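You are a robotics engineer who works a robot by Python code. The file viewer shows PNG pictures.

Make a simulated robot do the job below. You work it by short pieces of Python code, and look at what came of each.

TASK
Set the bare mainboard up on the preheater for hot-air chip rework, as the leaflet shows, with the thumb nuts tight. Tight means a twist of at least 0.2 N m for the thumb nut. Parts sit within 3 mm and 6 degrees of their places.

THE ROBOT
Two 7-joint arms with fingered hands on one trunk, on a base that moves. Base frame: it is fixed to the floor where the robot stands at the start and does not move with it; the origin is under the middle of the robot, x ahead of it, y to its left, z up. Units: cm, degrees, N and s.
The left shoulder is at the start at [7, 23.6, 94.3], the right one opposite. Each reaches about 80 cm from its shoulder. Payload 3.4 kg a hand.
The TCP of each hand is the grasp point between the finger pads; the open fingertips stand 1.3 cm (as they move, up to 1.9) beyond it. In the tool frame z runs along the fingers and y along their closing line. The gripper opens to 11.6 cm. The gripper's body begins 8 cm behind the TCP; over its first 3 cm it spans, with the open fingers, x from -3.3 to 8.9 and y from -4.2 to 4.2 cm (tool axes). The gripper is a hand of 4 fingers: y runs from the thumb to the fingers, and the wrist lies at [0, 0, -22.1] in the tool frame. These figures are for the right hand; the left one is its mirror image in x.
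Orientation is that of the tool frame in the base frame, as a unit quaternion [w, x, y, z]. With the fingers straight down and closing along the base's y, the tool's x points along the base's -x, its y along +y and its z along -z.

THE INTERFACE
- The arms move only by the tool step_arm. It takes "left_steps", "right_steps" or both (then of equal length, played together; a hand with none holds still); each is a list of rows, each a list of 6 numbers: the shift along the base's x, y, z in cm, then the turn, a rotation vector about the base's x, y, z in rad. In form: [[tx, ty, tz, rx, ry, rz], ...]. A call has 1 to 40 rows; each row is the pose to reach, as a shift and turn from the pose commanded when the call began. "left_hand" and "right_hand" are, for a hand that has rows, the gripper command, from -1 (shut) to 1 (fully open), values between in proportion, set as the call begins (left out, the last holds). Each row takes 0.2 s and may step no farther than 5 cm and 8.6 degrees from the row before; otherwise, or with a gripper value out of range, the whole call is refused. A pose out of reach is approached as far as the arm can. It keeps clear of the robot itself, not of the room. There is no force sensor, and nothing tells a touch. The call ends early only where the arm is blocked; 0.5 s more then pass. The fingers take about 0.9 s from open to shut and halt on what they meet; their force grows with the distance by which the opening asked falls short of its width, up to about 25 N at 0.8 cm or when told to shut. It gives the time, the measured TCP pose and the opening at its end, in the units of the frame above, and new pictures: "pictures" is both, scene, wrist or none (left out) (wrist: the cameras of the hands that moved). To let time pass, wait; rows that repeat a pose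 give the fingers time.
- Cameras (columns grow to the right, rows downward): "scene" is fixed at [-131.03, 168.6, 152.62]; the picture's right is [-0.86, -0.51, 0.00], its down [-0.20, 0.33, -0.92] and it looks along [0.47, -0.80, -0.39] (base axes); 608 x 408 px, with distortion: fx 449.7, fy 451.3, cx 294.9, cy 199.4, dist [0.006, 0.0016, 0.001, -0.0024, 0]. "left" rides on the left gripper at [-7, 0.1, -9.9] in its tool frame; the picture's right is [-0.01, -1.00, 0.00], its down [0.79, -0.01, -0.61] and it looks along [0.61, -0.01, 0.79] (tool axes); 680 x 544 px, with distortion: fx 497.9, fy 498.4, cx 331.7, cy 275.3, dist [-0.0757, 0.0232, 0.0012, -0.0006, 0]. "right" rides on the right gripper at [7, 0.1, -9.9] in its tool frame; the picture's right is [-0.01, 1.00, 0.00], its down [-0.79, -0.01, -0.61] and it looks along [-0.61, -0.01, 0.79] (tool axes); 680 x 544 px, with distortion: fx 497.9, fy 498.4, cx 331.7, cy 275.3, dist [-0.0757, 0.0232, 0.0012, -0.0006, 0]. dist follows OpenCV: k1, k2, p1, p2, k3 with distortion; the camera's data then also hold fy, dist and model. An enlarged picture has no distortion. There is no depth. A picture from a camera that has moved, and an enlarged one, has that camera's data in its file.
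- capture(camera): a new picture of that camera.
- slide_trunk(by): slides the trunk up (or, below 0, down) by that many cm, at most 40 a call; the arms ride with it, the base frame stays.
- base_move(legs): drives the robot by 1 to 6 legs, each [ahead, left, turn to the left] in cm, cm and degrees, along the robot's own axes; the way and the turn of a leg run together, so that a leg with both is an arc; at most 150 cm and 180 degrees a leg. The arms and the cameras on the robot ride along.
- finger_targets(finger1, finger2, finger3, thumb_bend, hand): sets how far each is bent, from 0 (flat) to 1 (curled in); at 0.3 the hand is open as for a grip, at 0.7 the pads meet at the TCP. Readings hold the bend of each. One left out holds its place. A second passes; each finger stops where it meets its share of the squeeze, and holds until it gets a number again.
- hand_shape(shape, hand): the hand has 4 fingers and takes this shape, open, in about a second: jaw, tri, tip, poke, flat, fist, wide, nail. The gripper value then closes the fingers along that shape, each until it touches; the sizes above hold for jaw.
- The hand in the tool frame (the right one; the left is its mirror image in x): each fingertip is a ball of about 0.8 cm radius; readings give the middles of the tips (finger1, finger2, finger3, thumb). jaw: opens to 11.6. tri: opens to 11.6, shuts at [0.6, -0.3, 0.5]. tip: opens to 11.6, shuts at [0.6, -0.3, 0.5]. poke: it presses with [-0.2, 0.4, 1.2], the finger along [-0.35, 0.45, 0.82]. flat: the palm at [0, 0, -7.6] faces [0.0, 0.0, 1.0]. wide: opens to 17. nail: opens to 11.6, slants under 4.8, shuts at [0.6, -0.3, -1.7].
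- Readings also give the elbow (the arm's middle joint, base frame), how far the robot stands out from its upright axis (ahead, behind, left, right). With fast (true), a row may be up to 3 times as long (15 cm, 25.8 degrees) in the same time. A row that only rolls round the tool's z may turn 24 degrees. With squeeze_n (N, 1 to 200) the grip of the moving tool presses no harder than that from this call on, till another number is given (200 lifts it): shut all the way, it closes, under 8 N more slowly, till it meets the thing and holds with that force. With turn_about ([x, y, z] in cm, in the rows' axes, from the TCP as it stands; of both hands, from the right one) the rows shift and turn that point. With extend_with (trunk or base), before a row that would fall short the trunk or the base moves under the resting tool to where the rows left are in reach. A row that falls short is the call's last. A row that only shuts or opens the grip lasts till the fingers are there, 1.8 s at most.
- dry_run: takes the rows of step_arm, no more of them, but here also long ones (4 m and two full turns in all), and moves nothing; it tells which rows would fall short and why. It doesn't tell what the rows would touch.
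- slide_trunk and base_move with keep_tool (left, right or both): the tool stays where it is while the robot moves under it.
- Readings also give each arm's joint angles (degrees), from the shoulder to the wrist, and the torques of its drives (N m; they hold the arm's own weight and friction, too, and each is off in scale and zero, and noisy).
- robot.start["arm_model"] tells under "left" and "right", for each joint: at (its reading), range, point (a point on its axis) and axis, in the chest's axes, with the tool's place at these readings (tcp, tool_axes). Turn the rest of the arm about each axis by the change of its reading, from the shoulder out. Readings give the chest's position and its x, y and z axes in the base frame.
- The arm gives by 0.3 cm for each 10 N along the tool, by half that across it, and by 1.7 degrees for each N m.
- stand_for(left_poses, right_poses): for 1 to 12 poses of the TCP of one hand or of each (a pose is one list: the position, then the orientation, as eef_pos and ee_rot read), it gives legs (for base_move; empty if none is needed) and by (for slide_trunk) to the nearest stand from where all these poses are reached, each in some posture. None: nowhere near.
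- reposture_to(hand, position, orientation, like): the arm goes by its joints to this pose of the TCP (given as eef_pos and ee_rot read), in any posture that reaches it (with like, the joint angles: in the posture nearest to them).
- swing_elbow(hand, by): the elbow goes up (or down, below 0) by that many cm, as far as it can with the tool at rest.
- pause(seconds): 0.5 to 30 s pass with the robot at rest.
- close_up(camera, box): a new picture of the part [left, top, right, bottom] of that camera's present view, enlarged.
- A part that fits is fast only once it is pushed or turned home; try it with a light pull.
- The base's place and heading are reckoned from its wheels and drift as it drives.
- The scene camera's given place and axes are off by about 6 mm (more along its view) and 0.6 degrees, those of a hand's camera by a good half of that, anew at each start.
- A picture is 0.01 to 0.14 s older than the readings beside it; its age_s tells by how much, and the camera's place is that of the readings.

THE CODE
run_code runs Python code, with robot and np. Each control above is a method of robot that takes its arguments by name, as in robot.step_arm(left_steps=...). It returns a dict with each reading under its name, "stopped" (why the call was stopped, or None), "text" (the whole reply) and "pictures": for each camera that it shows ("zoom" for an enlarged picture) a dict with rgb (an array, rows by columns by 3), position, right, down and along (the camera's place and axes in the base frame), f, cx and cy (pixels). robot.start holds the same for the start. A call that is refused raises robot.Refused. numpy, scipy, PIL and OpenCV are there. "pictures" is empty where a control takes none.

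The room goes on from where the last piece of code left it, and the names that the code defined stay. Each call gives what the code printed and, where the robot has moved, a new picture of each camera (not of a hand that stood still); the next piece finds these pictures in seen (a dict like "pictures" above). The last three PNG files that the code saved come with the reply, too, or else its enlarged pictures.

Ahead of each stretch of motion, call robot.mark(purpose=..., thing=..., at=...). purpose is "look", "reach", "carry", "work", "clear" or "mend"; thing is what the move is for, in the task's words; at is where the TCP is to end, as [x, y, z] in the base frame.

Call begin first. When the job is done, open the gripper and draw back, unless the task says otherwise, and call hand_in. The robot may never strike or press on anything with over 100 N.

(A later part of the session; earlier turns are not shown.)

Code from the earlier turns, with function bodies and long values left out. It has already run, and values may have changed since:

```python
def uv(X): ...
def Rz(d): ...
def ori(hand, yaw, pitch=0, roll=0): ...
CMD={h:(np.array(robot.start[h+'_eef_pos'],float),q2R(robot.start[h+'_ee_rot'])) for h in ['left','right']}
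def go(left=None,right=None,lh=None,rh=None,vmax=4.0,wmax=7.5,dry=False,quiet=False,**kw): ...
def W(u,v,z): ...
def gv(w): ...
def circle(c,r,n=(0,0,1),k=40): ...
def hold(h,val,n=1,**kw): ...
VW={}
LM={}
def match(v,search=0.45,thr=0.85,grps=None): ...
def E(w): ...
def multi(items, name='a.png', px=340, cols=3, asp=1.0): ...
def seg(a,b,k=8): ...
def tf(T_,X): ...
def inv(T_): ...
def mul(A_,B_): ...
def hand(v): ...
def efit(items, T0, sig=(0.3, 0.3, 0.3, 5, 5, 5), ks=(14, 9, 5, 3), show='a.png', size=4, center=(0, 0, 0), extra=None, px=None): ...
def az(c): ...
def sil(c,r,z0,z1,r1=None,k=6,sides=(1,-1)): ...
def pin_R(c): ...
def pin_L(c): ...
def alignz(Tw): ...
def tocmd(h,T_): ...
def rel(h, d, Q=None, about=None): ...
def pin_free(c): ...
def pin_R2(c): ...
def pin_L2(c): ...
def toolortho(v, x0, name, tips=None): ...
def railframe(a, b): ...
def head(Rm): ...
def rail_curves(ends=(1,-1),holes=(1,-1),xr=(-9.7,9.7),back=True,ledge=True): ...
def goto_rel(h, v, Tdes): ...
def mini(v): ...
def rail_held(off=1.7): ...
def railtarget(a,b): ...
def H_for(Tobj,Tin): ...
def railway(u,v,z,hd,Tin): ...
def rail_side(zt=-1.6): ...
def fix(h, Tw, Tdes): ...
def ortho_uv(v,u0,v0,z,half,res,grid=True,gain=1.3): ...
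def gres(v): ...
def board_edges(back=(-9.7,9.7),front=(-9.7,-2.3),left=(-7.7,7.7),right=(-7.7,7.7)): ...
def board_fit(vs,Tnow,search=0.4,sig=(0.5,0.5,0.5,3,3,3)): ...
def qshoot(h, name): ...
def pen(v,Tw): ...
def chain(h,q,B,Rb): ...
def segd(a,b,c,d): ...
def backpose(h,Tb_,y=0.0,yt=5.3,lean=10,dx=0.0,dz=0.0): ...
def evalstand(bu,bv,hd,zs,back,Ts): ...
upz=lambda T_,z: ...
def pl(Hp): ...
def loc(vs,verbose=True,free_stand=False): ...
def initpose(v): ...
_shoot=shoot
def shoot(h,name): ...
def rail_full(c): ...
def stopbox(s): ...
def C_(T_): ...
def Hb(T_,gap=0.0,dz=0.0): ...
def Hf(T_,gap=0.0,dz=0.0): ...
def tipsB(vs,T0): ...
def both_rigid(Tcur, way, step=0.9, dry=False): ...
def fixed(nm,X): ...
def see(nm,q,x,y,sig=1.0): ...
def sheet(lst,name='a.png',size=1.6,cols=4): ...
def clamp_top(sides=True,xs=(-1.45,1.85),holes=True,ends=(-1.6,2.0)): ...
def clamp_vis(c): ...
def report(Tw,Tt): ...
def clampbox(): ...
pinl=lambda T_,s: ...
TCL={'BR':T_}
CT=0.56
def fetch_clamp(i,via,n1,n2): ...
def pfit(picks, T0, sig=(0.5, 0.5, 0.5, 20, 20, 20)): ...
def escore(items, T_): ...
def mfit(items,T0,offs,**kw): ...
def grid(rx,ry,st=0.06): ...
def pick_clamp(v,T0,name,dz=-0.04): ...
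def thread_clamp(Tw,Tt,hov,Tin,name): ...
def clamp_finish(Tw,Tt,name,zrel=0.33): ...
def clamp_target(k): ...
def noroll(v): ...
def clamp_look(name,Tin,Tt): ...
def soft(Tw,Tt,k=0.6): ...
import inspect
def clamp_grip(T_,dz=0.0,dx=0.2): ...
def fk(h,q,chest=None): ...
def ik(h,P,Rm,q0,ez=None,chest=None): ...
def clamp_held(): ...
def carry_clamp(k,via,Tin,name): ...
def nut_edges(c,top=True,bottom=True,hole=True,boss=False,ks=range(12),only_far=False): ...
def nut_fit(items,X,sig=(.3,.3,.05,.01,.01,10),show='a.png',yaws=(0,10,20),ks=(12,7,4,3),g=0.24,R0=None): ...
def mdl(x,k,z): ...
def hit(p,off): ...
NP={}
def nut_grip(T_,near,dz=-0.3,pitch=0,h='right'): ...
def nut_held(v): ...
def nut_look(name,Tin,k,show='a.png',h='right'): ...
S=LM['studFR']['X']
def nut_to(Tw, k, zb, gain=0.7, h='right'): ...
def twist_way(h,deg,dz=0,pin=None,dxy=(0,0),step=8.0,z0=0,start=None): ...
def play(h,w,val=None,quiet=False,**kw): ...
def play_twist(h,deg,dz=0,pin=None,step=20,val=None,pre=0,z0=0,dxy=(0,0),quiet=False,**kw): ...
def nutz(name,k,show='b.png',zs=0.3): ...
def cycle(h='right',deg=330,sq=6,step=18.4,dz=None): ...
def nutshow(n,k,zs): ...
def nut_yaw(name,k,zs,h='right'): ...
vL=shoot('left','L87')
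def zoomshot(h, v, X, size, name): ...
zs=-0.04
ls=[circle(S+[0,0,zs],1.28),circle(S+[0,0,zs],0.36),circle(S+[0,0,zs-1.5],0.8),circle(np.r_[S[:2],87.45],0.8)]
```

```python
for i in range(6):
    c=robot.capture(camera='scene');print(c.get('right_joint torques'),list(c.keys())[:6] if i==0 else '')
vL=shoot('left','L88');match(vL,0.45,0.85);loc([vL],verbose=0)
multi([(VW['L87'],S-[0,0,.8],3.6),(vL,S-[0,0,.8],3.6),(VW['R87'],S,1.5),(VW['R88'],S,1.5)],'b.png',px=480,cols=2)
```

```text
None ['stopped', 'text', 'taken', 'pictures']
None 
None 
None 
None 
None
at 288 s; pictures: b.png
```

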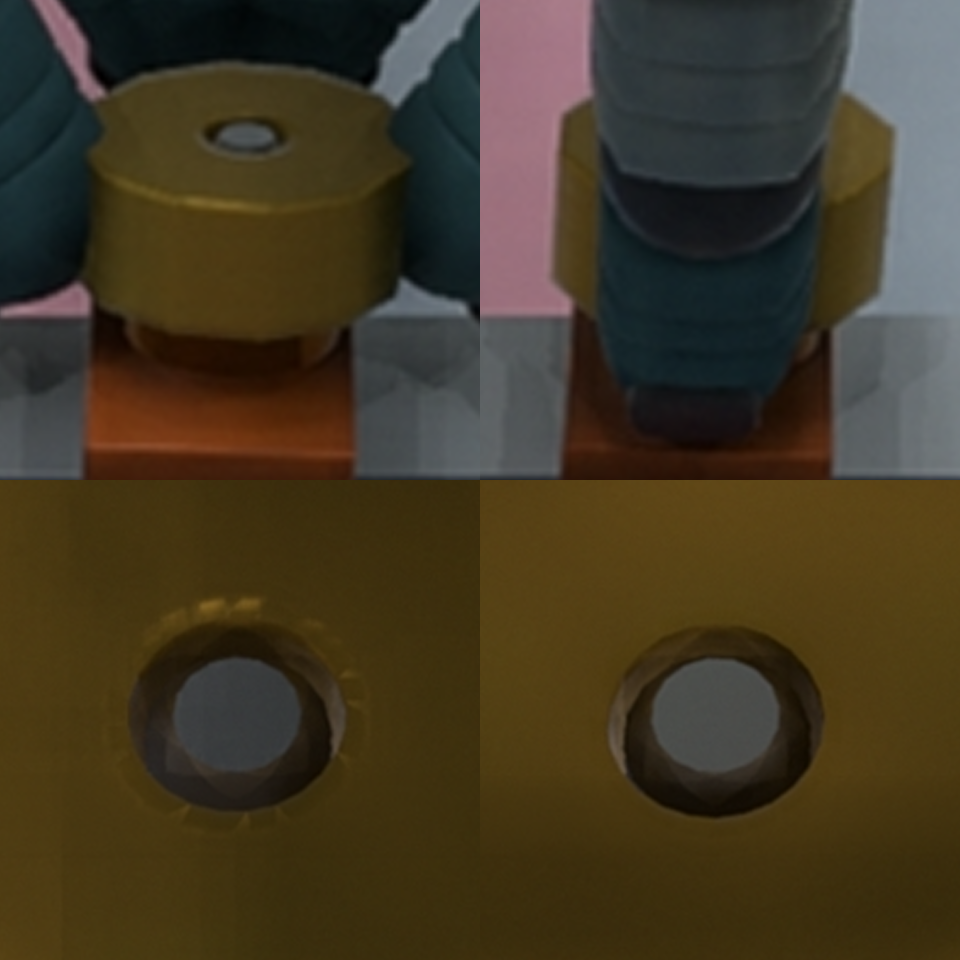

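```python
robot.mark(purpose='work',thing='tighten the thumb nut',at=CMD['right'][0].round(1).tolist())
r=play_twist('right',-24,0,step=6,val=-1,pre=1,squeeze_n=200)
vR,T_=nut_yaw('R89','FR',-0.05)
```

```text
t 289.8 stopped None
right [70.45  2.38 89.04] err [-0.   -0.12  0.06] rot err [0.06 0.18 0.24] w 1.62 q [67.9, 41.7, -87.6, 135.0, 69.6, -92.7, 38.1]
   tq [9.05, -1.1, 5.27, 1.84, 0.24, 0.41, 0.28] tips [[1.87, 1.82, 0.36], [1.83, -1.53, 0.32]]
score 11.4 efit n 28 med 0.74 in2px 0.86 dx [-0.01  0.    0.01] deg [ 0.   0.  -0.1]
nut yaw in hand 1.0 abs 17.3 off [-0.02 -0.01  0.05]
at 290 s; pictures: scene, right, b.png
```

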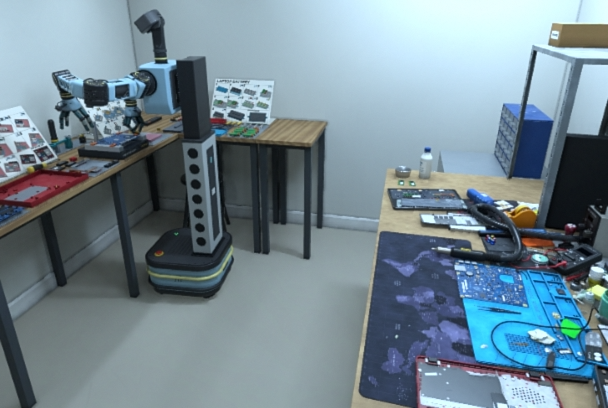

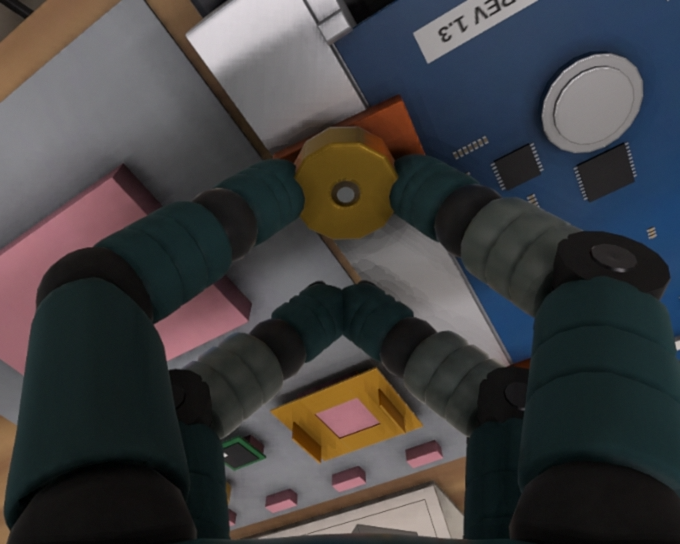

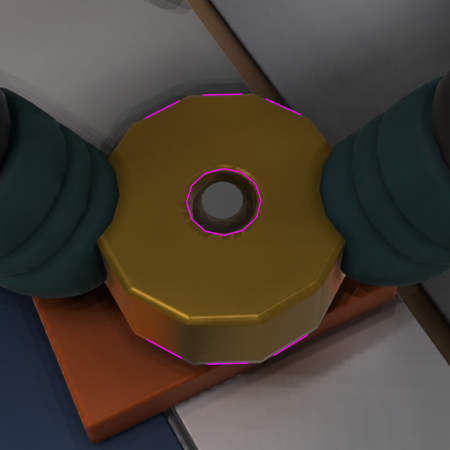

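```python
r=play_twist('right',-25,0,step=6.3)
vR,T_=nut_yaw('R90','FR',-0.05)
```

```text
t 291.3 stopped None
right [70.1   1.77 89.02] err [ 0.07 -0.02  0.04] rot err [-0.1  -0.02  0.7 ] w 1.62 q [64.7, 42.7, -85.2, 136.6, 68.2, -94.8, 62.3]
   tq [9.52, 1.14, 5.92, 1.11, -0.17, 0.28, 0.32] tips [[1.87, 1.82, 0.36], [1.83, -1.62, 0.34]]
score 11.5 efit n 27 med 0.98 in2px 0.85 dx [-0.  0.  0.] deg [ 0.   -0.    0.13]
nut yaw in hand 3.3 abs 24.9 off [-0.01 -0.   -0.03]
at 291 s; pictures: scene, right, b.png
```

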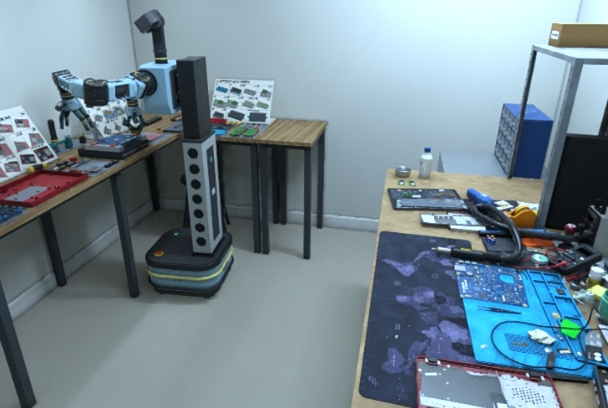

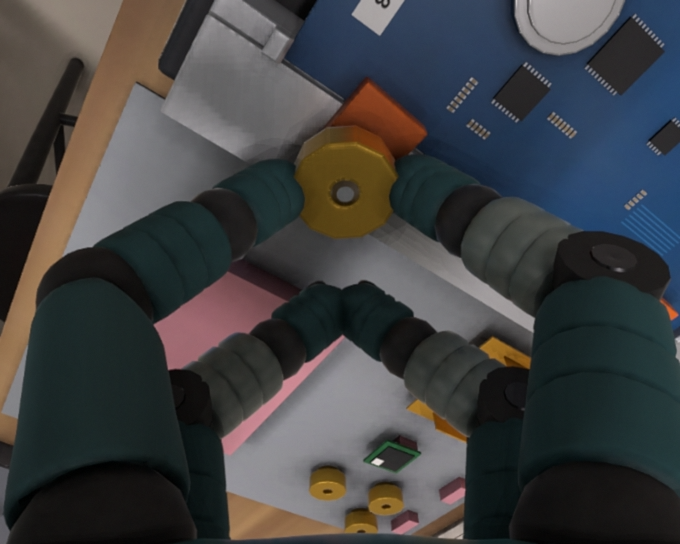

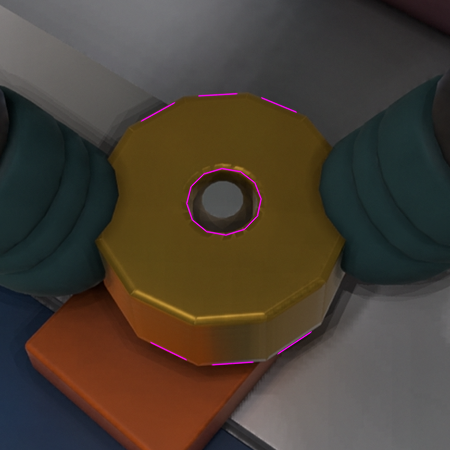

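```python
r=play_twist('right',-28,0,step=7)
vR,T_=nut_yaw('R91','FR',-0.05)
```

```text
t 292.7 stopped None
right [69.2   1.18 88.96] err [-0.05 -0.11 -0.02] rot err [-0.27 -0.02  0.8 ] w 1.62 q [60.6, 42.9, -82.5, 138.5, 66.2, -97.4, 90.8]
   tq [7.41, 1.16, 3.99, 1.61, 0.59, 0.13, 0.35] tips [[1.87, 1.82, 0.36], [1.78, -1.49, 0.32]]
score 11.4 efit n 28 med 0.96 in2px 0.82 dx [-0.01  0.01  0.01] deg [ 0.   -0.    1.59]
nut yaw in hand 7.0 abs 0.8 off [-0.01 -0.    0.01]
at 293 s; pictures: scene, right, b.png
```

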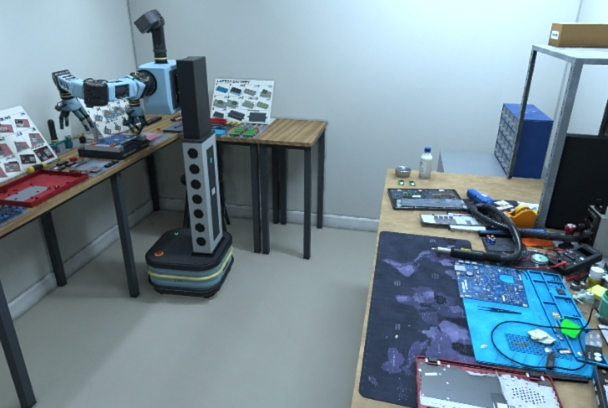

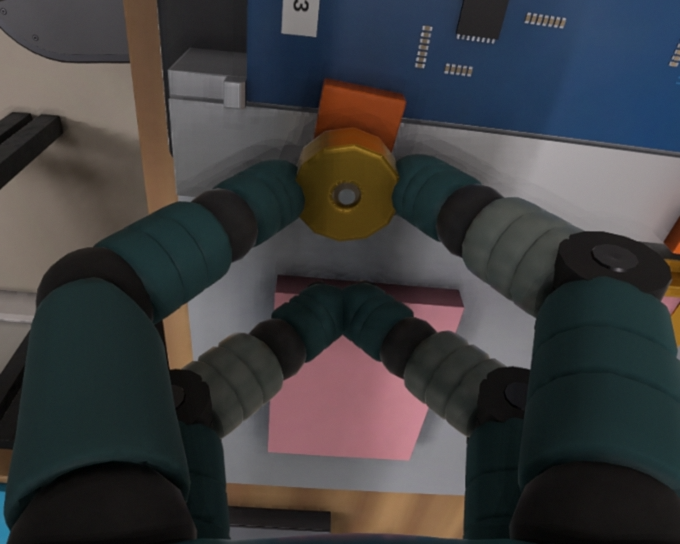

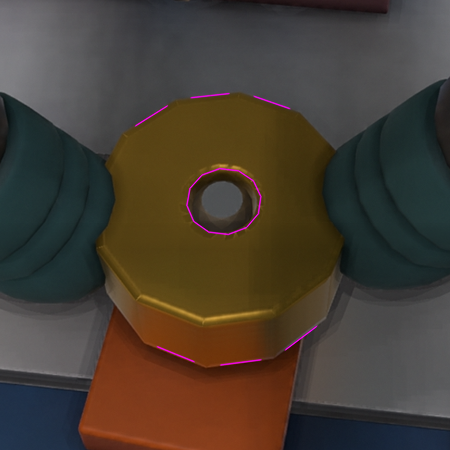

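```python
def clamp_under(c):
    # the long end, which the nut leaves in sight
    cs=[seg([2.0,-0.85,-CT],[2.0,0.85,-CT],8)] if c[0]>2 else []
    for s in (1,-1): cs.append(seg([1.1,s,0],[1.9,s,0],6))
    return cs
T_=efit([(VW['R91'],clamp_under),(VW['R87'],clamp_under)],TCL['FR'],sig=(.08,.08,.02,.01,.01,4),ks=(10,5,3),size=5,show='a.png');report(T_,clamp_target('FR'))
def nut_hover(i,near,via,h='right'):
    Hg=C_(nut_grip(NP[i],near,3.2))
    robot.mark(purpose='clear',thing='thumb nut',at=(CMD[h][0]+[0,0,3.5]).round(1).tolist())
    r=go(right=[CMD[h]],rh=gv(3.4),quiet=True)
    robot.mark(purpose='reach',thing='thumb nut',at=(Hg[0]-[0,0,3.5]).round(1).tolist())
    return go(right=[rel(h,[0,0,3.0])]+via+[(Hg[0]+W(-1,2.0,2.5),Hg[1]),Hg],vmax=3.5,wmax=8.2)
r=nut_hover(2,-18,[(W(72,-28,92.5),ori('right',-45,0))])
vR=shoot('right','R92');loc([vR])
T_=nut_fit([(vR,nut_edges)],NP[2][0],sig=(.3,.3,.03,.01,.01,10),g=0.32,show='b.png');print(uv(T_[0]),head(T_[1])%30)
```

```text
efit n 40 med 0.40 in2px 0.93 dx [ 0.02 -0.07  0.01] deg [ 0.   -0.   -0.28]
off [ 0.09 -0.07 -0.06] yaw -4.61 up [-0. -0.  1.]
t 297.4 stopped None
right [ 96.73 -16.58  85.17] err [-0.17 -0.16 -0.18] rot err [-0.11 -0.05 -0.1 ] w 3.42 q [63.8, 67.5, -77.8, 95.4, 78.7, -78.9, -22.5]
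R92 n 0 med 0.00 out 0 d_est [0. 0. 0.] [-0. -0. -0.] d_cmd [-0.13 -0.15 -0.18] [-0.16 -0.05 -0.07]
score 11.3 efit n 49 med 0.33 in2px 0.80 dx [-0.  0.  0.] deg [ 0.    0.   -0.01]
[ 85.47 -44.48  81.63] 12.366764401173146
at 297 s; pictures: scene, right, a.png, b.png
```

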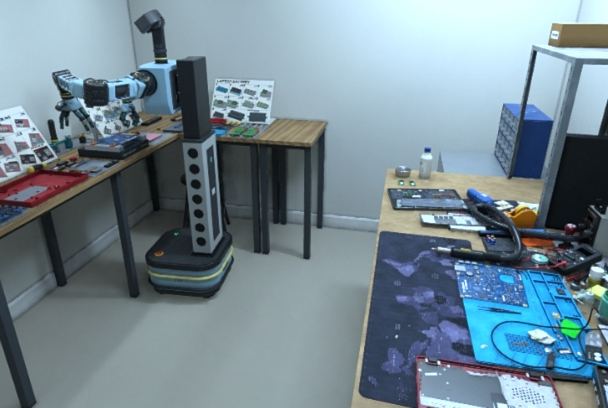

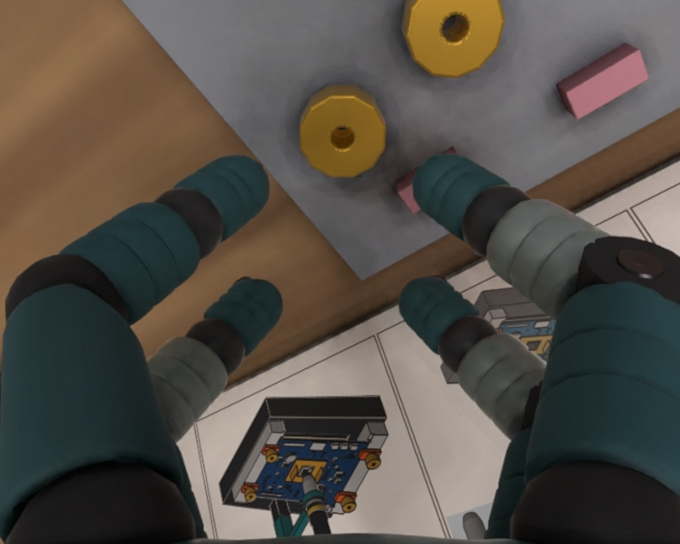

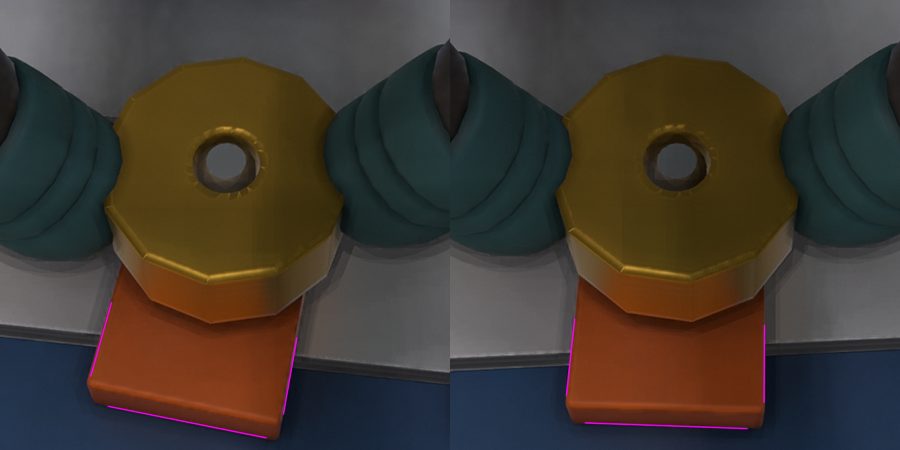

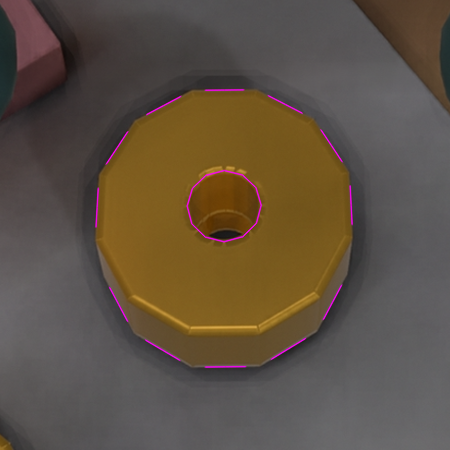

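```python
def nut_pick(v,T_,near,name):
    Hg=nut_grip((np.r_[T_[0][:2],81.6],T_[1]),near,-0.3);Hg=(Hg[0]-Hg[1][:,1]*0.1,Hg[1])
    r=go(right=[goto_rel('right',v,(Hg[0]+[0,0,1.5],Hg[1])),goto_rel('right',v,Hg)],vmax=1.3)
    r=hold('right',-1,n=2,squeeze_n=6)
    v2=shoot('right',name);loc([v2],verbose=0)
    Tw=nut_fit([(v2,nut_held(v2))],T_[0],sig=(.2,.2,.1,1.5,1.5,5),g=0.24,show='b.png');print(uv(Tw[0]),head(Tw[1])%30,Rz(-18)@Tw[1][:,2])
    Tn=mul(inv(hand(v2)),Tw);print('nut in hand',Tn[0],Tn[1][:,2]);return v2,Tn
def nut_carry(k,hd,via,Tn,name):
    S=LM['stud'+k]['X'];Rg=ori('right',hd,0);Hh=C_((S+[0,0,1.5+0.5]-Rg@Tn[0],Rg))
    robot.mark(purpose='carry',thing='thumb nut onto its stud',at=(Hh[0]-[0,0,1.6]).round(1).tolist())
    r=go(right=[rel('right',[0,0,2.5])]+via+[(Hh[0]+[0,0,1.2],Hh[1]),Hh],vmax=3,wmax=8.2)
    return nut_look(name,Tn,k)
v2,Tn=nut_pick(vR,T_,-18,'R93')
assert abs(Tn[0][0]-1.9)<0.25 and abs(Tn[0][2]-0.1)<0.25
vR,Tw,Tn=nut_carry('BR',107,[(W(83,-41,89),ori('right',10,0)),(W(79,-29,92.5),ori('right',62,0))],Tn,'R94')
```

```text
t 298.4 stopped None
right [ 96.75 -16.49  82.03] err [-0.17 -0.05  0.01] rot err [-0.37  0.03 -0.14] w 3.42 q [60.9, 65.4, -78.8, 92.4, 77.0, -75.1, -22.9]
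t 299.8 None w 1.63 [[1.92, 2.02, 0.44], [-1.96, 0.59, 0.49], [-1.93, -1.26, 0.33], [1.91, -2.0, 0.47]] [0.61, 0.71, 0.67, 0.62]
score 11.1 efit n 29 med 0.19 in2px 0.90 dx [-0. -0.  0.] deg [ 0.11 -0.03 -0.02]
[ 85.43 -44.44  81.7 ] 13.070526163499942 [ 0.   -0.03  1.  ]
nut in hand [ 1.92 -0.01  0.32] [-0.02 -0.03 -1.  ]
t 304.5 stopped None
right [78.63  8.11 91.42] err [0.09 0.09 0.06] rot err [-0.07  0.12  0.22] w 1.51 q [73.6, 33.4, -83.3, 114.1, 76.5, -93.3, -95.8]
R94 n 16 med 0.32 out 0 d_est [ 0.   -0.01  0.01] [-0.06  0.12 -0.26] d_cmd [0.07 0.03 0.01] [-0.18  0.22 -0.01]
score 9.7 efit n 28 med 0.37 in2px 0.93 dx [ 0. -0.  0.] deg [0.14 0.11 0.17]
boss off stud tip [ 0.   -0.03  0.54] top off [ 0.04 -0.01  2.04] up [0.03 0.01 1.  ]
at 304 s; pictures: scene, right, b.png, a.png
```

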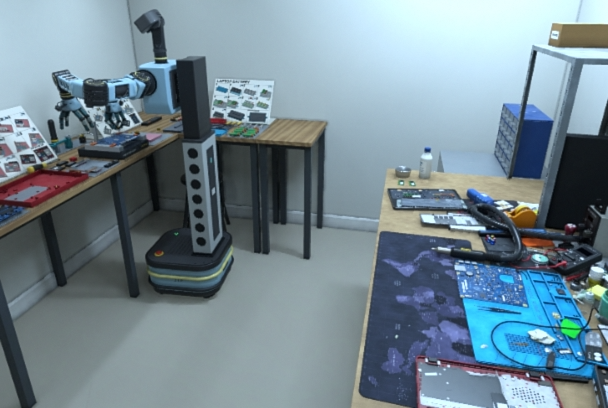

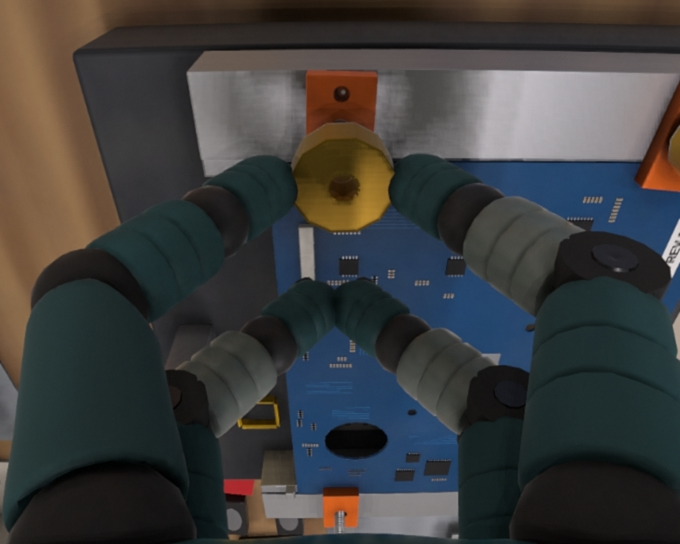

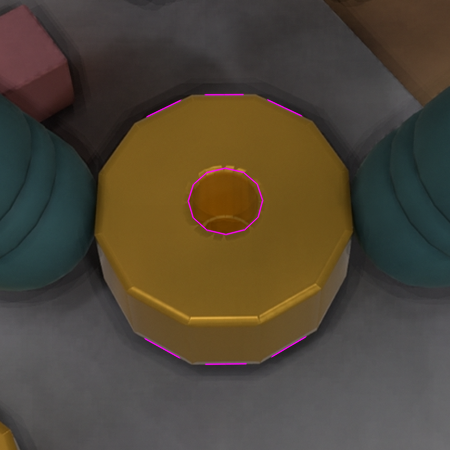

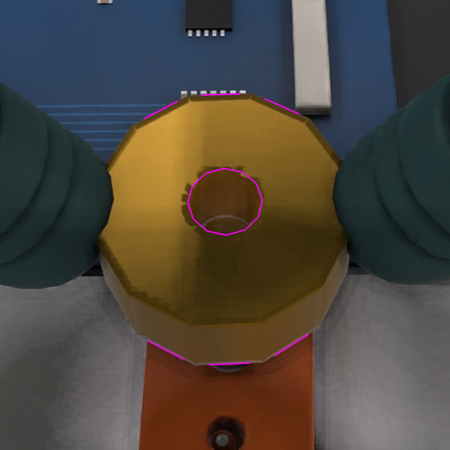

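```python
r=go(right=[nut_to(Tw,'BR',0.1),nut_to(Tw,'BR',-1.2)],vmax=0.35)
vR,Tw,Tn=nut_look('R95',Tn,'BR');print(Tn[0],r['right_fingertips'],r['right_joint torques'])
```

```text
t 306.0 stopped None
right [78.56  7.9  89.82] err [ 0.03 -0.13  0.19] rot err [-0.07  0.12  0.13] w 1.51 q [72.0, 33.4, -84.6, 113.5, 74.4, -91.7, -96.2]
R95 n 11 med 0.43 out 0 d_est [-0.    0.05  0.04] [-0.07  0.09 -0.21] d_cmd [ 0.07 -0.06  0.11] [-0.15  0.21 -0.02]
score 11.2 efit n 27 med 0.24 in2px 0.93 dx [-0.   -0.    0.01] deg [-0.05 -0.28 -0.09]
boss off stud tip [-0.   -0.11 -1.05] top off [ 0.01 -0.07  0.45] up [0.01 0.03 1.  ]
[1.93 0.01 0.25] [[1.87, 1.88, 0.5], [-1.91, 0.37, 0.26], [-1.86, -0.85, 0.29], [1.94, -1.84, 0.4]] [10.32, 0.1, 5.27, 1.16, 0.17, 0.0, 0.04]
at 306 s; pictures: scene, right, a.png
```

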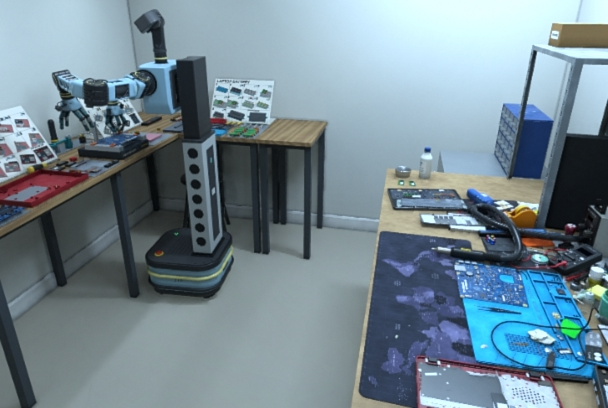

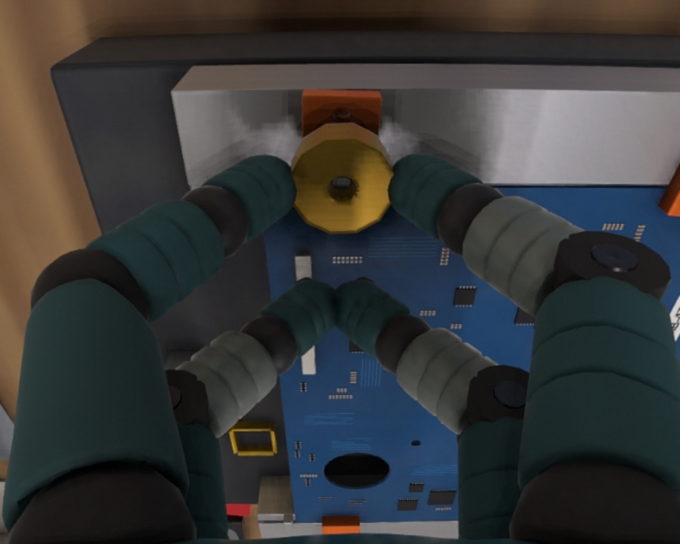

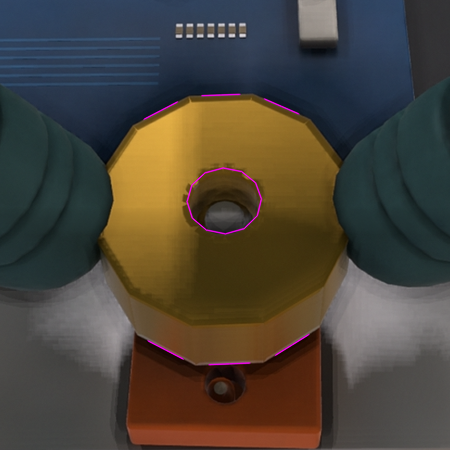

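```python
pinN=np.array([1.92,0.03,0.3])
robot.mark(purpose='work',thing='screw the thumb nut down',at=(CMD['right'][0]-[0,0,0.5]).round(1).tolist())
r=play_twist('right',-260,-0.07,step=15,z0=0.08,fast=True)
def run_down(n,dz0=0,deg=330):
    for i in range(n):
        r=play_twist('right',deg,dz0 if i==0 else 0,step=24,val=gv(3.4),pre=1,fast=True,quiet=True)
        if r['stopped']: return r
        r=play_twist('right',-deg,-0.09,step=19.5,val=-1,pre=1,fast=True,squeeze_n=6)
        if r['stopped']: return r
    return r
if not r['stopped']: r=run_down(1,-0.27)
vR,vL=nutshow(96,'BR',0.21)
```

```text
t 310.1 stopped None
right [77.3   5.29 89.76] err [-0.03 -0.05  0.12] rot err [-0.13  0.35  0.2 ] w 1.4 q [51.3, 34.8, -64.9, 120.6, 63.2, -105.6, 159.8]
   tq [9.31, -0.18, 4.77, 1.78, 0.26, -0.2, 0.1] tips [[1.88, 1.71, 0.39], [1.93, -1.76, 0.55]]
t 319.4 stopped None
right [77.38  5.21 89.33] err [ 0.05 -0.13  0.05] rot err [-0.11 -0.24 -0.41] w 1.5 q [50.7, 34.6, -65.0, 120.4, 61.9, -105.3, 160.0]
   tq [8.64, -0.72, 4.56, 2.33, 0.44, -0.15, 0.01] tips [[1.89, 1.73, 0.37], [1.91, -1.77, 0.38]]
at 319 s; pictures: scene, right, b.png
```

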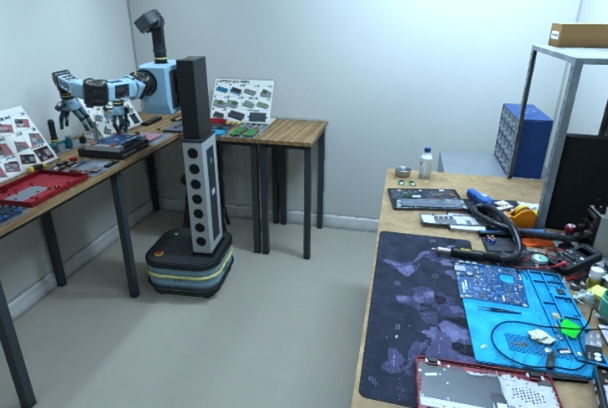

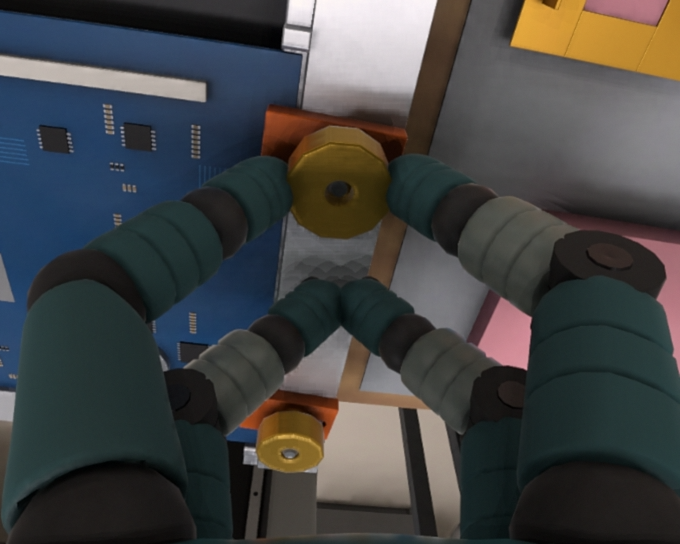

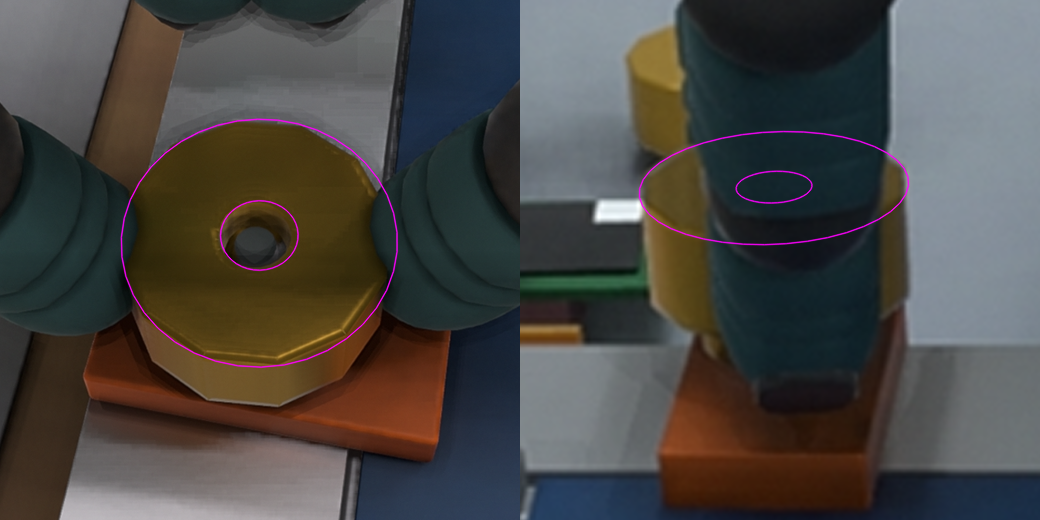

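```python
r=run_down(3)
vR,T_=nut_yaw('R97','BR',-0.0)
multi([(VW['R87'],LM['studFR']['X'],1.5),(VW['R91'],LM['studFR']['X'],1.5),(vR,LM['studBR']['X'],1.5)],'a.png',px=340)
```

```text
t 328.6 stopped None
right [77.37  5.36 89.21] err [0.04 0.02 0.02] rot err [-0.33  0.18  0.09] w 1.63 q [51.5, 34.7, -65.9, 120.0, 62.8, -104.7, 159.7]
   tq [9.86, -0.92, 4.48, 1.91, 0.45, 0.07, 0.03] tips [[1.93, 1.83, 0.4], [1.9, -1.73, 0.39]]
t 337.6 stopped None
right [77.47  5.17 89.06] err [ 0.14 -0.17 -0.04] rot err [-0.22  0.21 -0.16] w 1.4 q [51.1, 34.7, -65.6, 119.9, 62.4, -104.7, 159.8]
   tq [9.2, -1.48, 4.64, 2.2, 0.31, 0.23, -0.01] tips [[1.97, 1.81, 0.44], [1.88, -1.78, 0.41]]
t 346.7 stopped None
right [77.46  5.3  89.07] err [ 0.13 -0.04  0.06] rot err [-0.28 -0.04 -0.27] w 1.78 q [50.8, 34.6, -65.8, 119.8, 61.7, -104.7, 159.9]
   tq [9.45, -2.16, 4.15, 2.45, 0.73, 0.42, -0.01] tips [[1.88, 1.72, 0.46], [1.74, -1.83, 0.4]]
score 10.6 efit n 27 med 0.37 in2px 0.93 dx [0. 0. 0.] deg [ 0.    0.   -0.07]
nut yaw in hand -7.6 abs 19.0 off [ 0.04 -0.02  0.03]
at 349 s; pictures: scene, right, b.png, a.png
```

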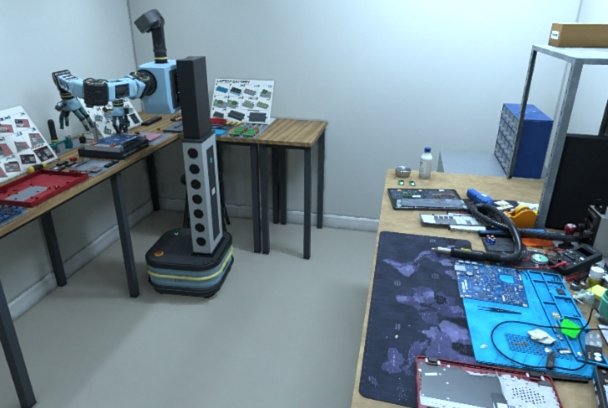

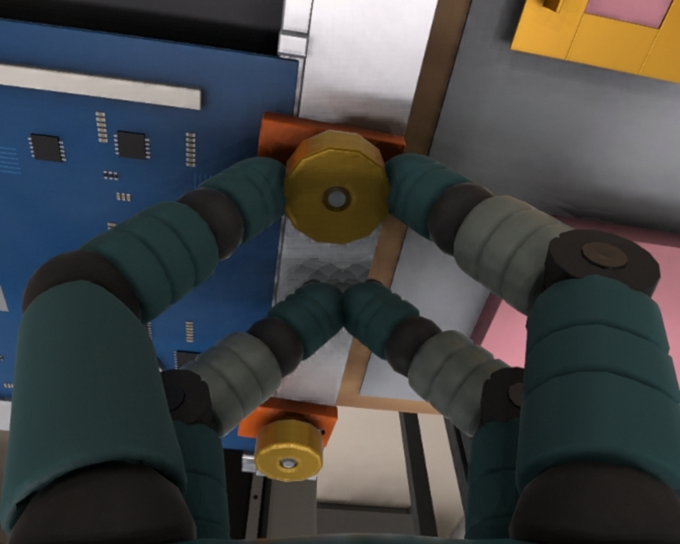

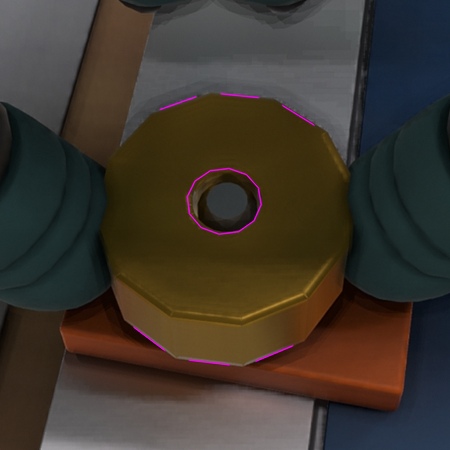

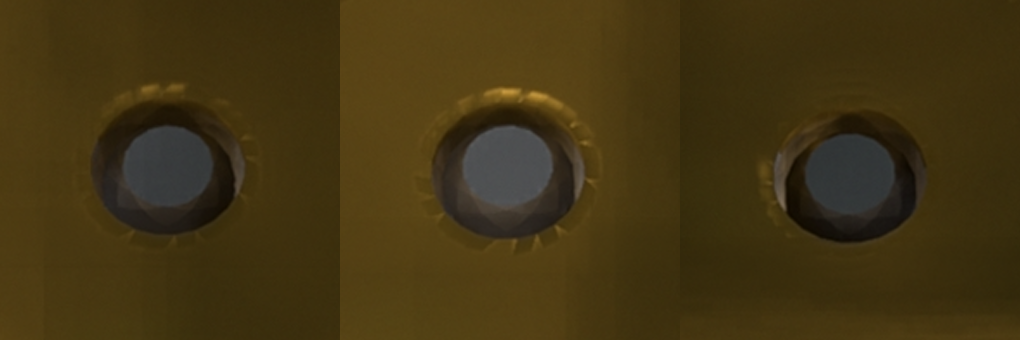

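```python
robot.mark(purpose='work',thing='tighten the thumb nut',at=CMD['right'][0].round(1).tolist())
r=play_twist('right',295,0.0,step=24,val=gv(3.4),pre=1,fast=True)
r=play_twist('right',-190,-0.04,step=12,val=-1,pre=1,fast=True,squeeze_n=200)
vR,T_=nut_yaw('R98','BR',-0.05)
```

```text
t 352.9 stopped None
right [77.63  7.33 88.92] err [ 0.06 -0.06 -0.09] rot err [-0.12  0.09  0.21] w 3.35 q [75.8, 34.6, -90.3, 115.9, 75.7, -87.6, -128.8]
   tq [11.98, -0.52, 6.05, 0.99, 0.0, -0.01, -0.03] tips [[1.84, 2.52, 0.46], [1.86, -2.48, 0.54]]
t 357.3 stopped None
right [80.29  4.7  88.92] err [-0.03 -0.03 -0.05] rot err [ 0.01 -0.31 -0.13] w 1.31 q [62.2, 39.7, -75.4, 116.4, 69.0, -95.7, 52.8]
   tq [9.88, 2.45, 5.26, 0.86, 0.12, -0.44, 0.1] tips [[1.82, 1.79, 0.33], [1.72, -1.6, 0.27]]
score 11.4 efit n 26 med 0.65 in2px 0.69 dx [-0.    0.    0.01] deg [ 0.  -0.   0.1]
nut yaw in hand 9.5 abs 21.4 off [-0.03  0.09 -0.02]
at 357 s; pictures: scene, right, b.png
```

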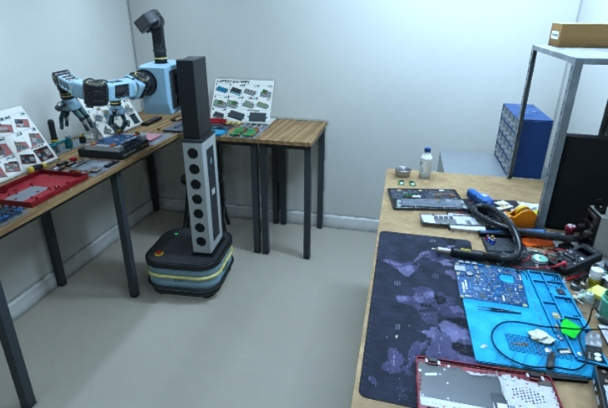

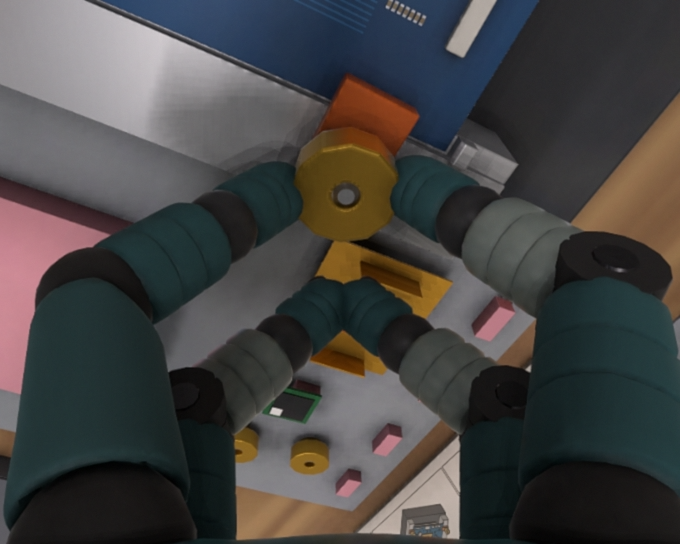

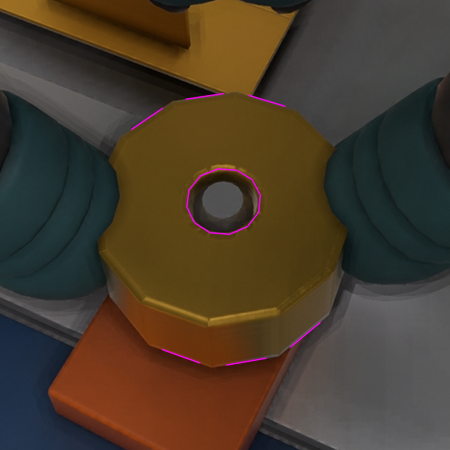

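```python
def nut_torque(q,tq,h='right',pin=None,base=(0.0,0.05,0.01)):
    pin=pinN if pin is None else pin;am=robot.start['arm_model'][h];T_=(np.zeros(3),np.eye(3));ax=[];pt=[]
    for i in range(7):
        a=np.array(am['axis'][i]);a/=np.linalg.norm(a);p=np.array(am['point'][i]);Q=E(a*np.radians(q[i]-am['at'][i]))
        ax.append(T_[1]@a);pt.append(tf(T_,p)[0]);T_=mul(T_,(p-Q@p,Q))
    Tt=mul(T_,(np.array(am['tcp']),np.array(am['tool_axes']).T));c=tf(Tt,pin)[0];Rm=Tt[1]
    A=np.array([[ax[i]@np.cross((c-pt[i])/100,Rm[:,0]),ax[i]@np.cross((c-pt[i])/100,Rm[:,1]),ax[i]@Rm[:,2]] for i in (4,5,6)])
    return np.linalg.solve(A,np.array(tq[4:])-base).round(2)
D=[('FR free',[58.8,42.9,-80.6,138.8,65.7,-98.5,93.0],[0.15,0.24,0.07]),('FR free',[51.2,38.4,-76.2,139.9,61.4,-104.5,160.8],[-0.26,0.42,0.1]),('FR free',[75.4,35.1,-94.4,132.2,72.5,-88.6,-45.4],[0.49,0.01,0.1]),
('FR free',[66.5,41.8,-86.4,135.1,68.9,-93.6,39.0],[0.21,0.03,0.07]),('FR free',[59.6,43.0,-81.7,139.1,65.7,-97.9,99.8],[0.42,0.21,0.04]),('FR free',[51.2,38.4,-76.4,139.9,61.3,-104.5,161.0],[0.19,0.68,-0.08]),
('FR 1742',[69.6,40.0,-88.8,133.6,70.3,-91.9,14.6],[-0.09,0.27,0.22]),('FR 1766',[67.9,41.7,-87.6,135.0,69.6,-92.7,38.1],[0.24,0.41,0.28]),('FR 1791',[64.7,42.7,-85.2,136.6,68.2,-94.8,62.3],[-0.17,0.28,0.32]),('FR 1819',[60.6,42.9,-82.5,138.5,66.2,-97.4,90.8],[0.59,0.13,0.35]),
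('BR free',[51.3,34.8,-64.9,120.6,63.2,-105.6,159.8],[0.26,-0.2,0.1]),('BR free',[51.1,34.7,-65.6,119.9,62.4,-104.7,159.8],[0.31,0.23,-0.01]),('BR 1580',[50.8,34.6,-65.8,119.8,61.7,-104.7,159.9],[0.73,0.42,-0.01]),('BR 1770',[62.2,39.7,-75.4,116.4,69.0,-95.7,52.8],[0.12,-0.44,0.1])]
for n,q_,t in D: print(n,nut_torque(q_,[0]*4+t))
multi([(VW['R91'],LM['studFR']['X'],1.5),(VW['R97'],LM['studBR']['X'],1.5),(vR,LM['studBR']['X'],1.5)],'a.png',px=340)
```

```text
FR free [ 0.81 -0.76  0.07]
FR free [ 1.57 -1.2   0.11]
FR free [1.65 1.42 0.06]
FR free [ 0.69 -0.67  0.07]
FR free [ 0.38 -2.    0.07]
FR free [ 0.18 -2.91 -0.03]
FR 1742 [-0.11  1.04  0.19]
FR 1766 [1.88 0.57 0.26]
FR 1791 [0.61 1.05 0.29]
FR 1819 [ 0.32 -2.85  0.39]
BR free [-1.62  0.59  0.08]
BR free [-1.04 -1.24  0.  ]
BR 1580 [-2.57 -2.7   0.03]
BR 1770 [-1.39 -1.78  0.12]
at 357 s; pictures: a.png
```

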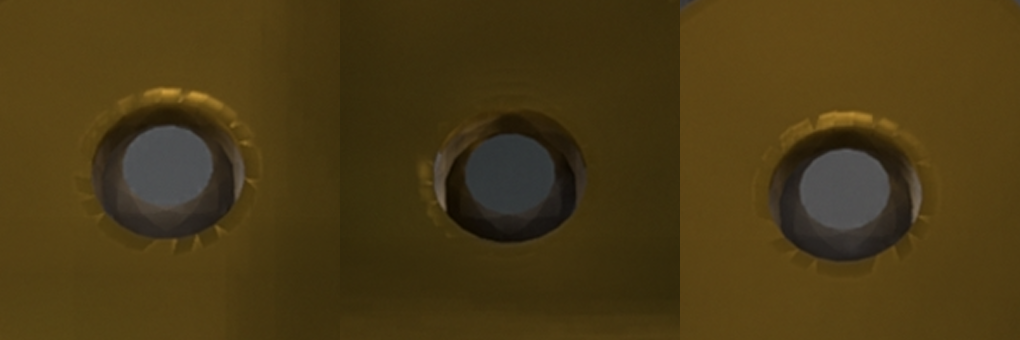

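```python
def tight(deg,name,k,step=8):
    r=play_twist('right',-deg,-deg/3600,step=step,fast=step>8.4);print('force x,y and twist',nut_torque(r['right_joint angles'],r['right_joint torques']))
    return nut_yaw(name,k,-0.05)
vR,T_=tight(70,'R99','BR')
```

```text
t 359.5 stopped None
right [78.22  4.33 89.08] err [ 0.09 -0.17  0.13] rot err [-0.56 -0.06  0.55] w 1.36 q [54.8, 37.9, -69.1, 120.2, 65.0, -101.5, 123.8]
   tq [10.32, 0.78, 5.87, 1.2, 0.07, -0.26, 0.37] tips [[1.82, 1.79, 0.33], [1.81, -1.65, 0.34]]
force x,y and twist [-1.51  0.23  0.36]
score 11.1 efit n 31 med 0.52 in2px 0.68 dx [0.   0.01 0.01] deg [ 0.   -0.   -0.24]
nut yaw in hand -11.3 abs 21.2 off [ 0.02 -0.02  0.03]
at 360 s; pictures: scene, right, b.png
```

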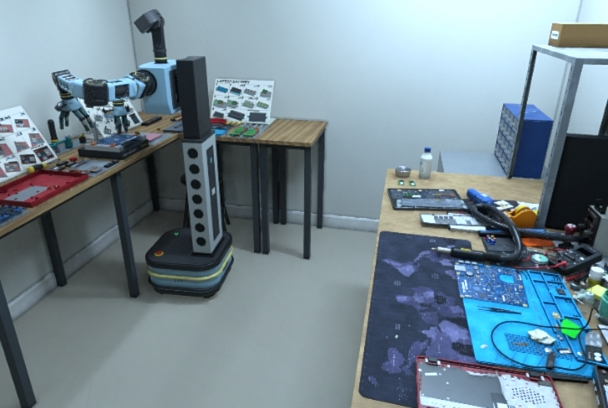

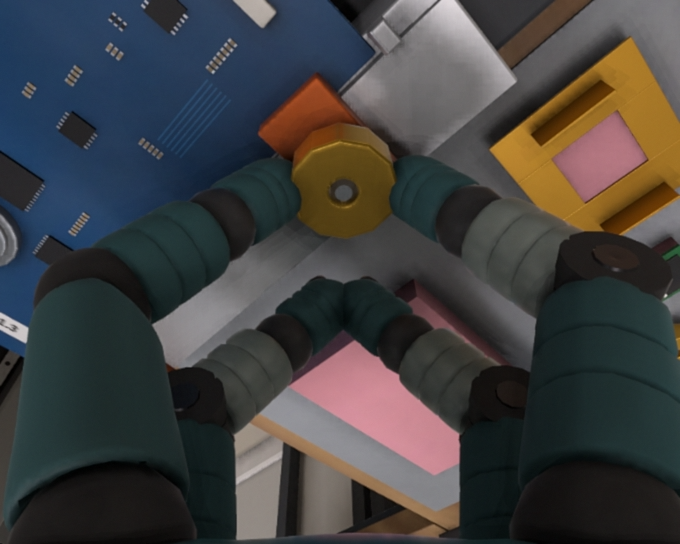

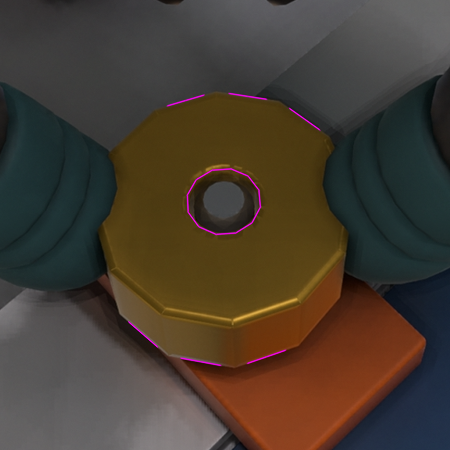

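```python
vR,T_=tight(15,'R100','BR',5)
T_=efit([(vR,clamp_under),(VW['R99'],clamp_under),(VW['R97'],clamp_under)],TCL['BR'],sig=(.08,.08,.02,.01,.01,4),ks=(10,5,3),size=5,show='a.png');report(T_,clamp_target('BR'))
```

```text
t 360.7 stopped None
right [77.41  4.42 88.96] err [-0.32 -0.38  0.02] rot err [-0.4   0.22 -0.2 ] w 1.31 q [53.7, 37.1, -68.6, 120.5, 64.4, -102.3, 140.3]
   tq [12.85, -2.17, 7.97, 1.25, -1.55, 1.77, 0.02] tips [[1.97, 1.58, 0.27], [1.84, -1.51, 0.28]]
force x,y and twist [10.33 -1.39  0.04]
score 11.7 efit n 28 med 0.30 in2px 0.75 dx [0.01 0.01 0.02] deg [ 0.   -0.    0.72]
nut yaw in hand 1.7 abs 18.4 off [ 0.03 -0.02  0.02]
efit n 48 med 0.65 in2px 0.90 dx [-0.   -0.08  0.01] deg [ 0.   -0.   -0.75]
off [ 0.02 -0.03 -0.08] yaw -2.61 up [ 0. -0.  1.]
at 361 s; pictures: scene, right, b.png, a.png
```

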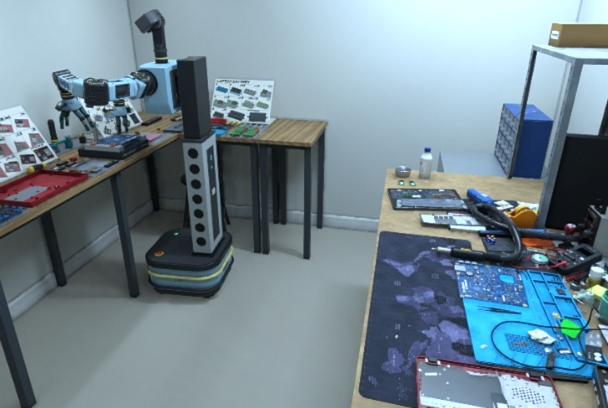

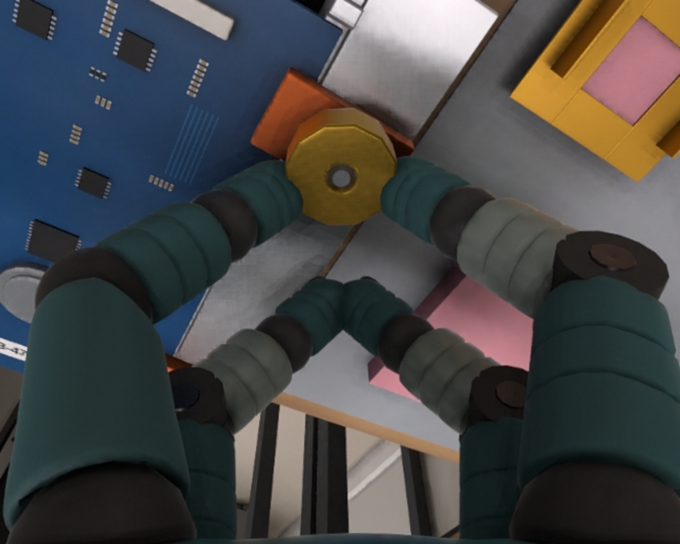

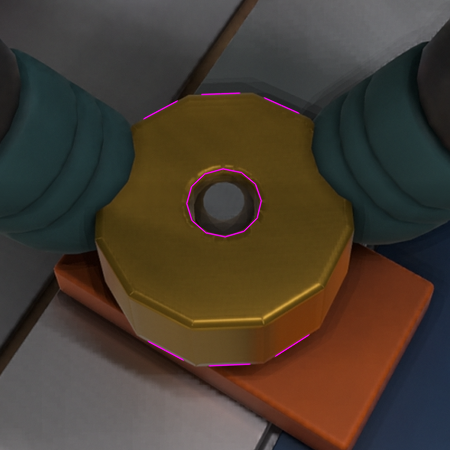

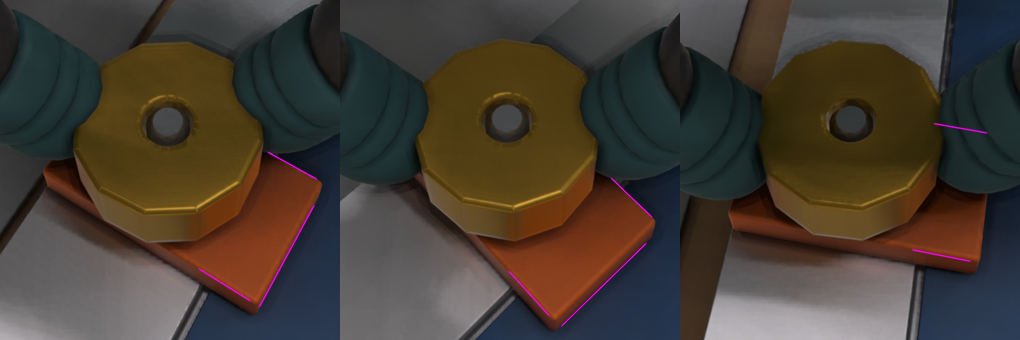

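```python
r=nut_hover(1,-83,[(W(80,-28,92),ori('right',-100,0))])
vR=shoot('right','R101');loc([vR])
T_=nut_fit([(vR,nut_edges)],NP[1][0],sig=(.3,.3,.03,.01,.01,10),g=0.32,show='b.png');print(uv(T_[0]),head(T_[1])%30)
```

```text
t 365.4 stopped None
right [ 93.3  -14.39  85.25] err [-0.07 -0.23 -0.09] rot err [-0.05 -0.03 -0.16] w 3.35 q [52.8, 67.6, -66.1, 104.2, 74.0, -82.7, 50.2]
R101 n 0 med 0.00 out 0 d_est [0. 0. 0.] [-0. -0. -0.] d_cmd [-0.12 -0.24 -0.1 ] [-0.11 -0.02 -0.09]
score 11.4 efit n 48 med 0.22 in2px 0.83 dx [ 0. -0. -0.] deg [0.   0.   0.08]
[ 84.7  -40.38  81.58] 6.113537343595295
at 365 s; pictures: scene, right, b.png
```

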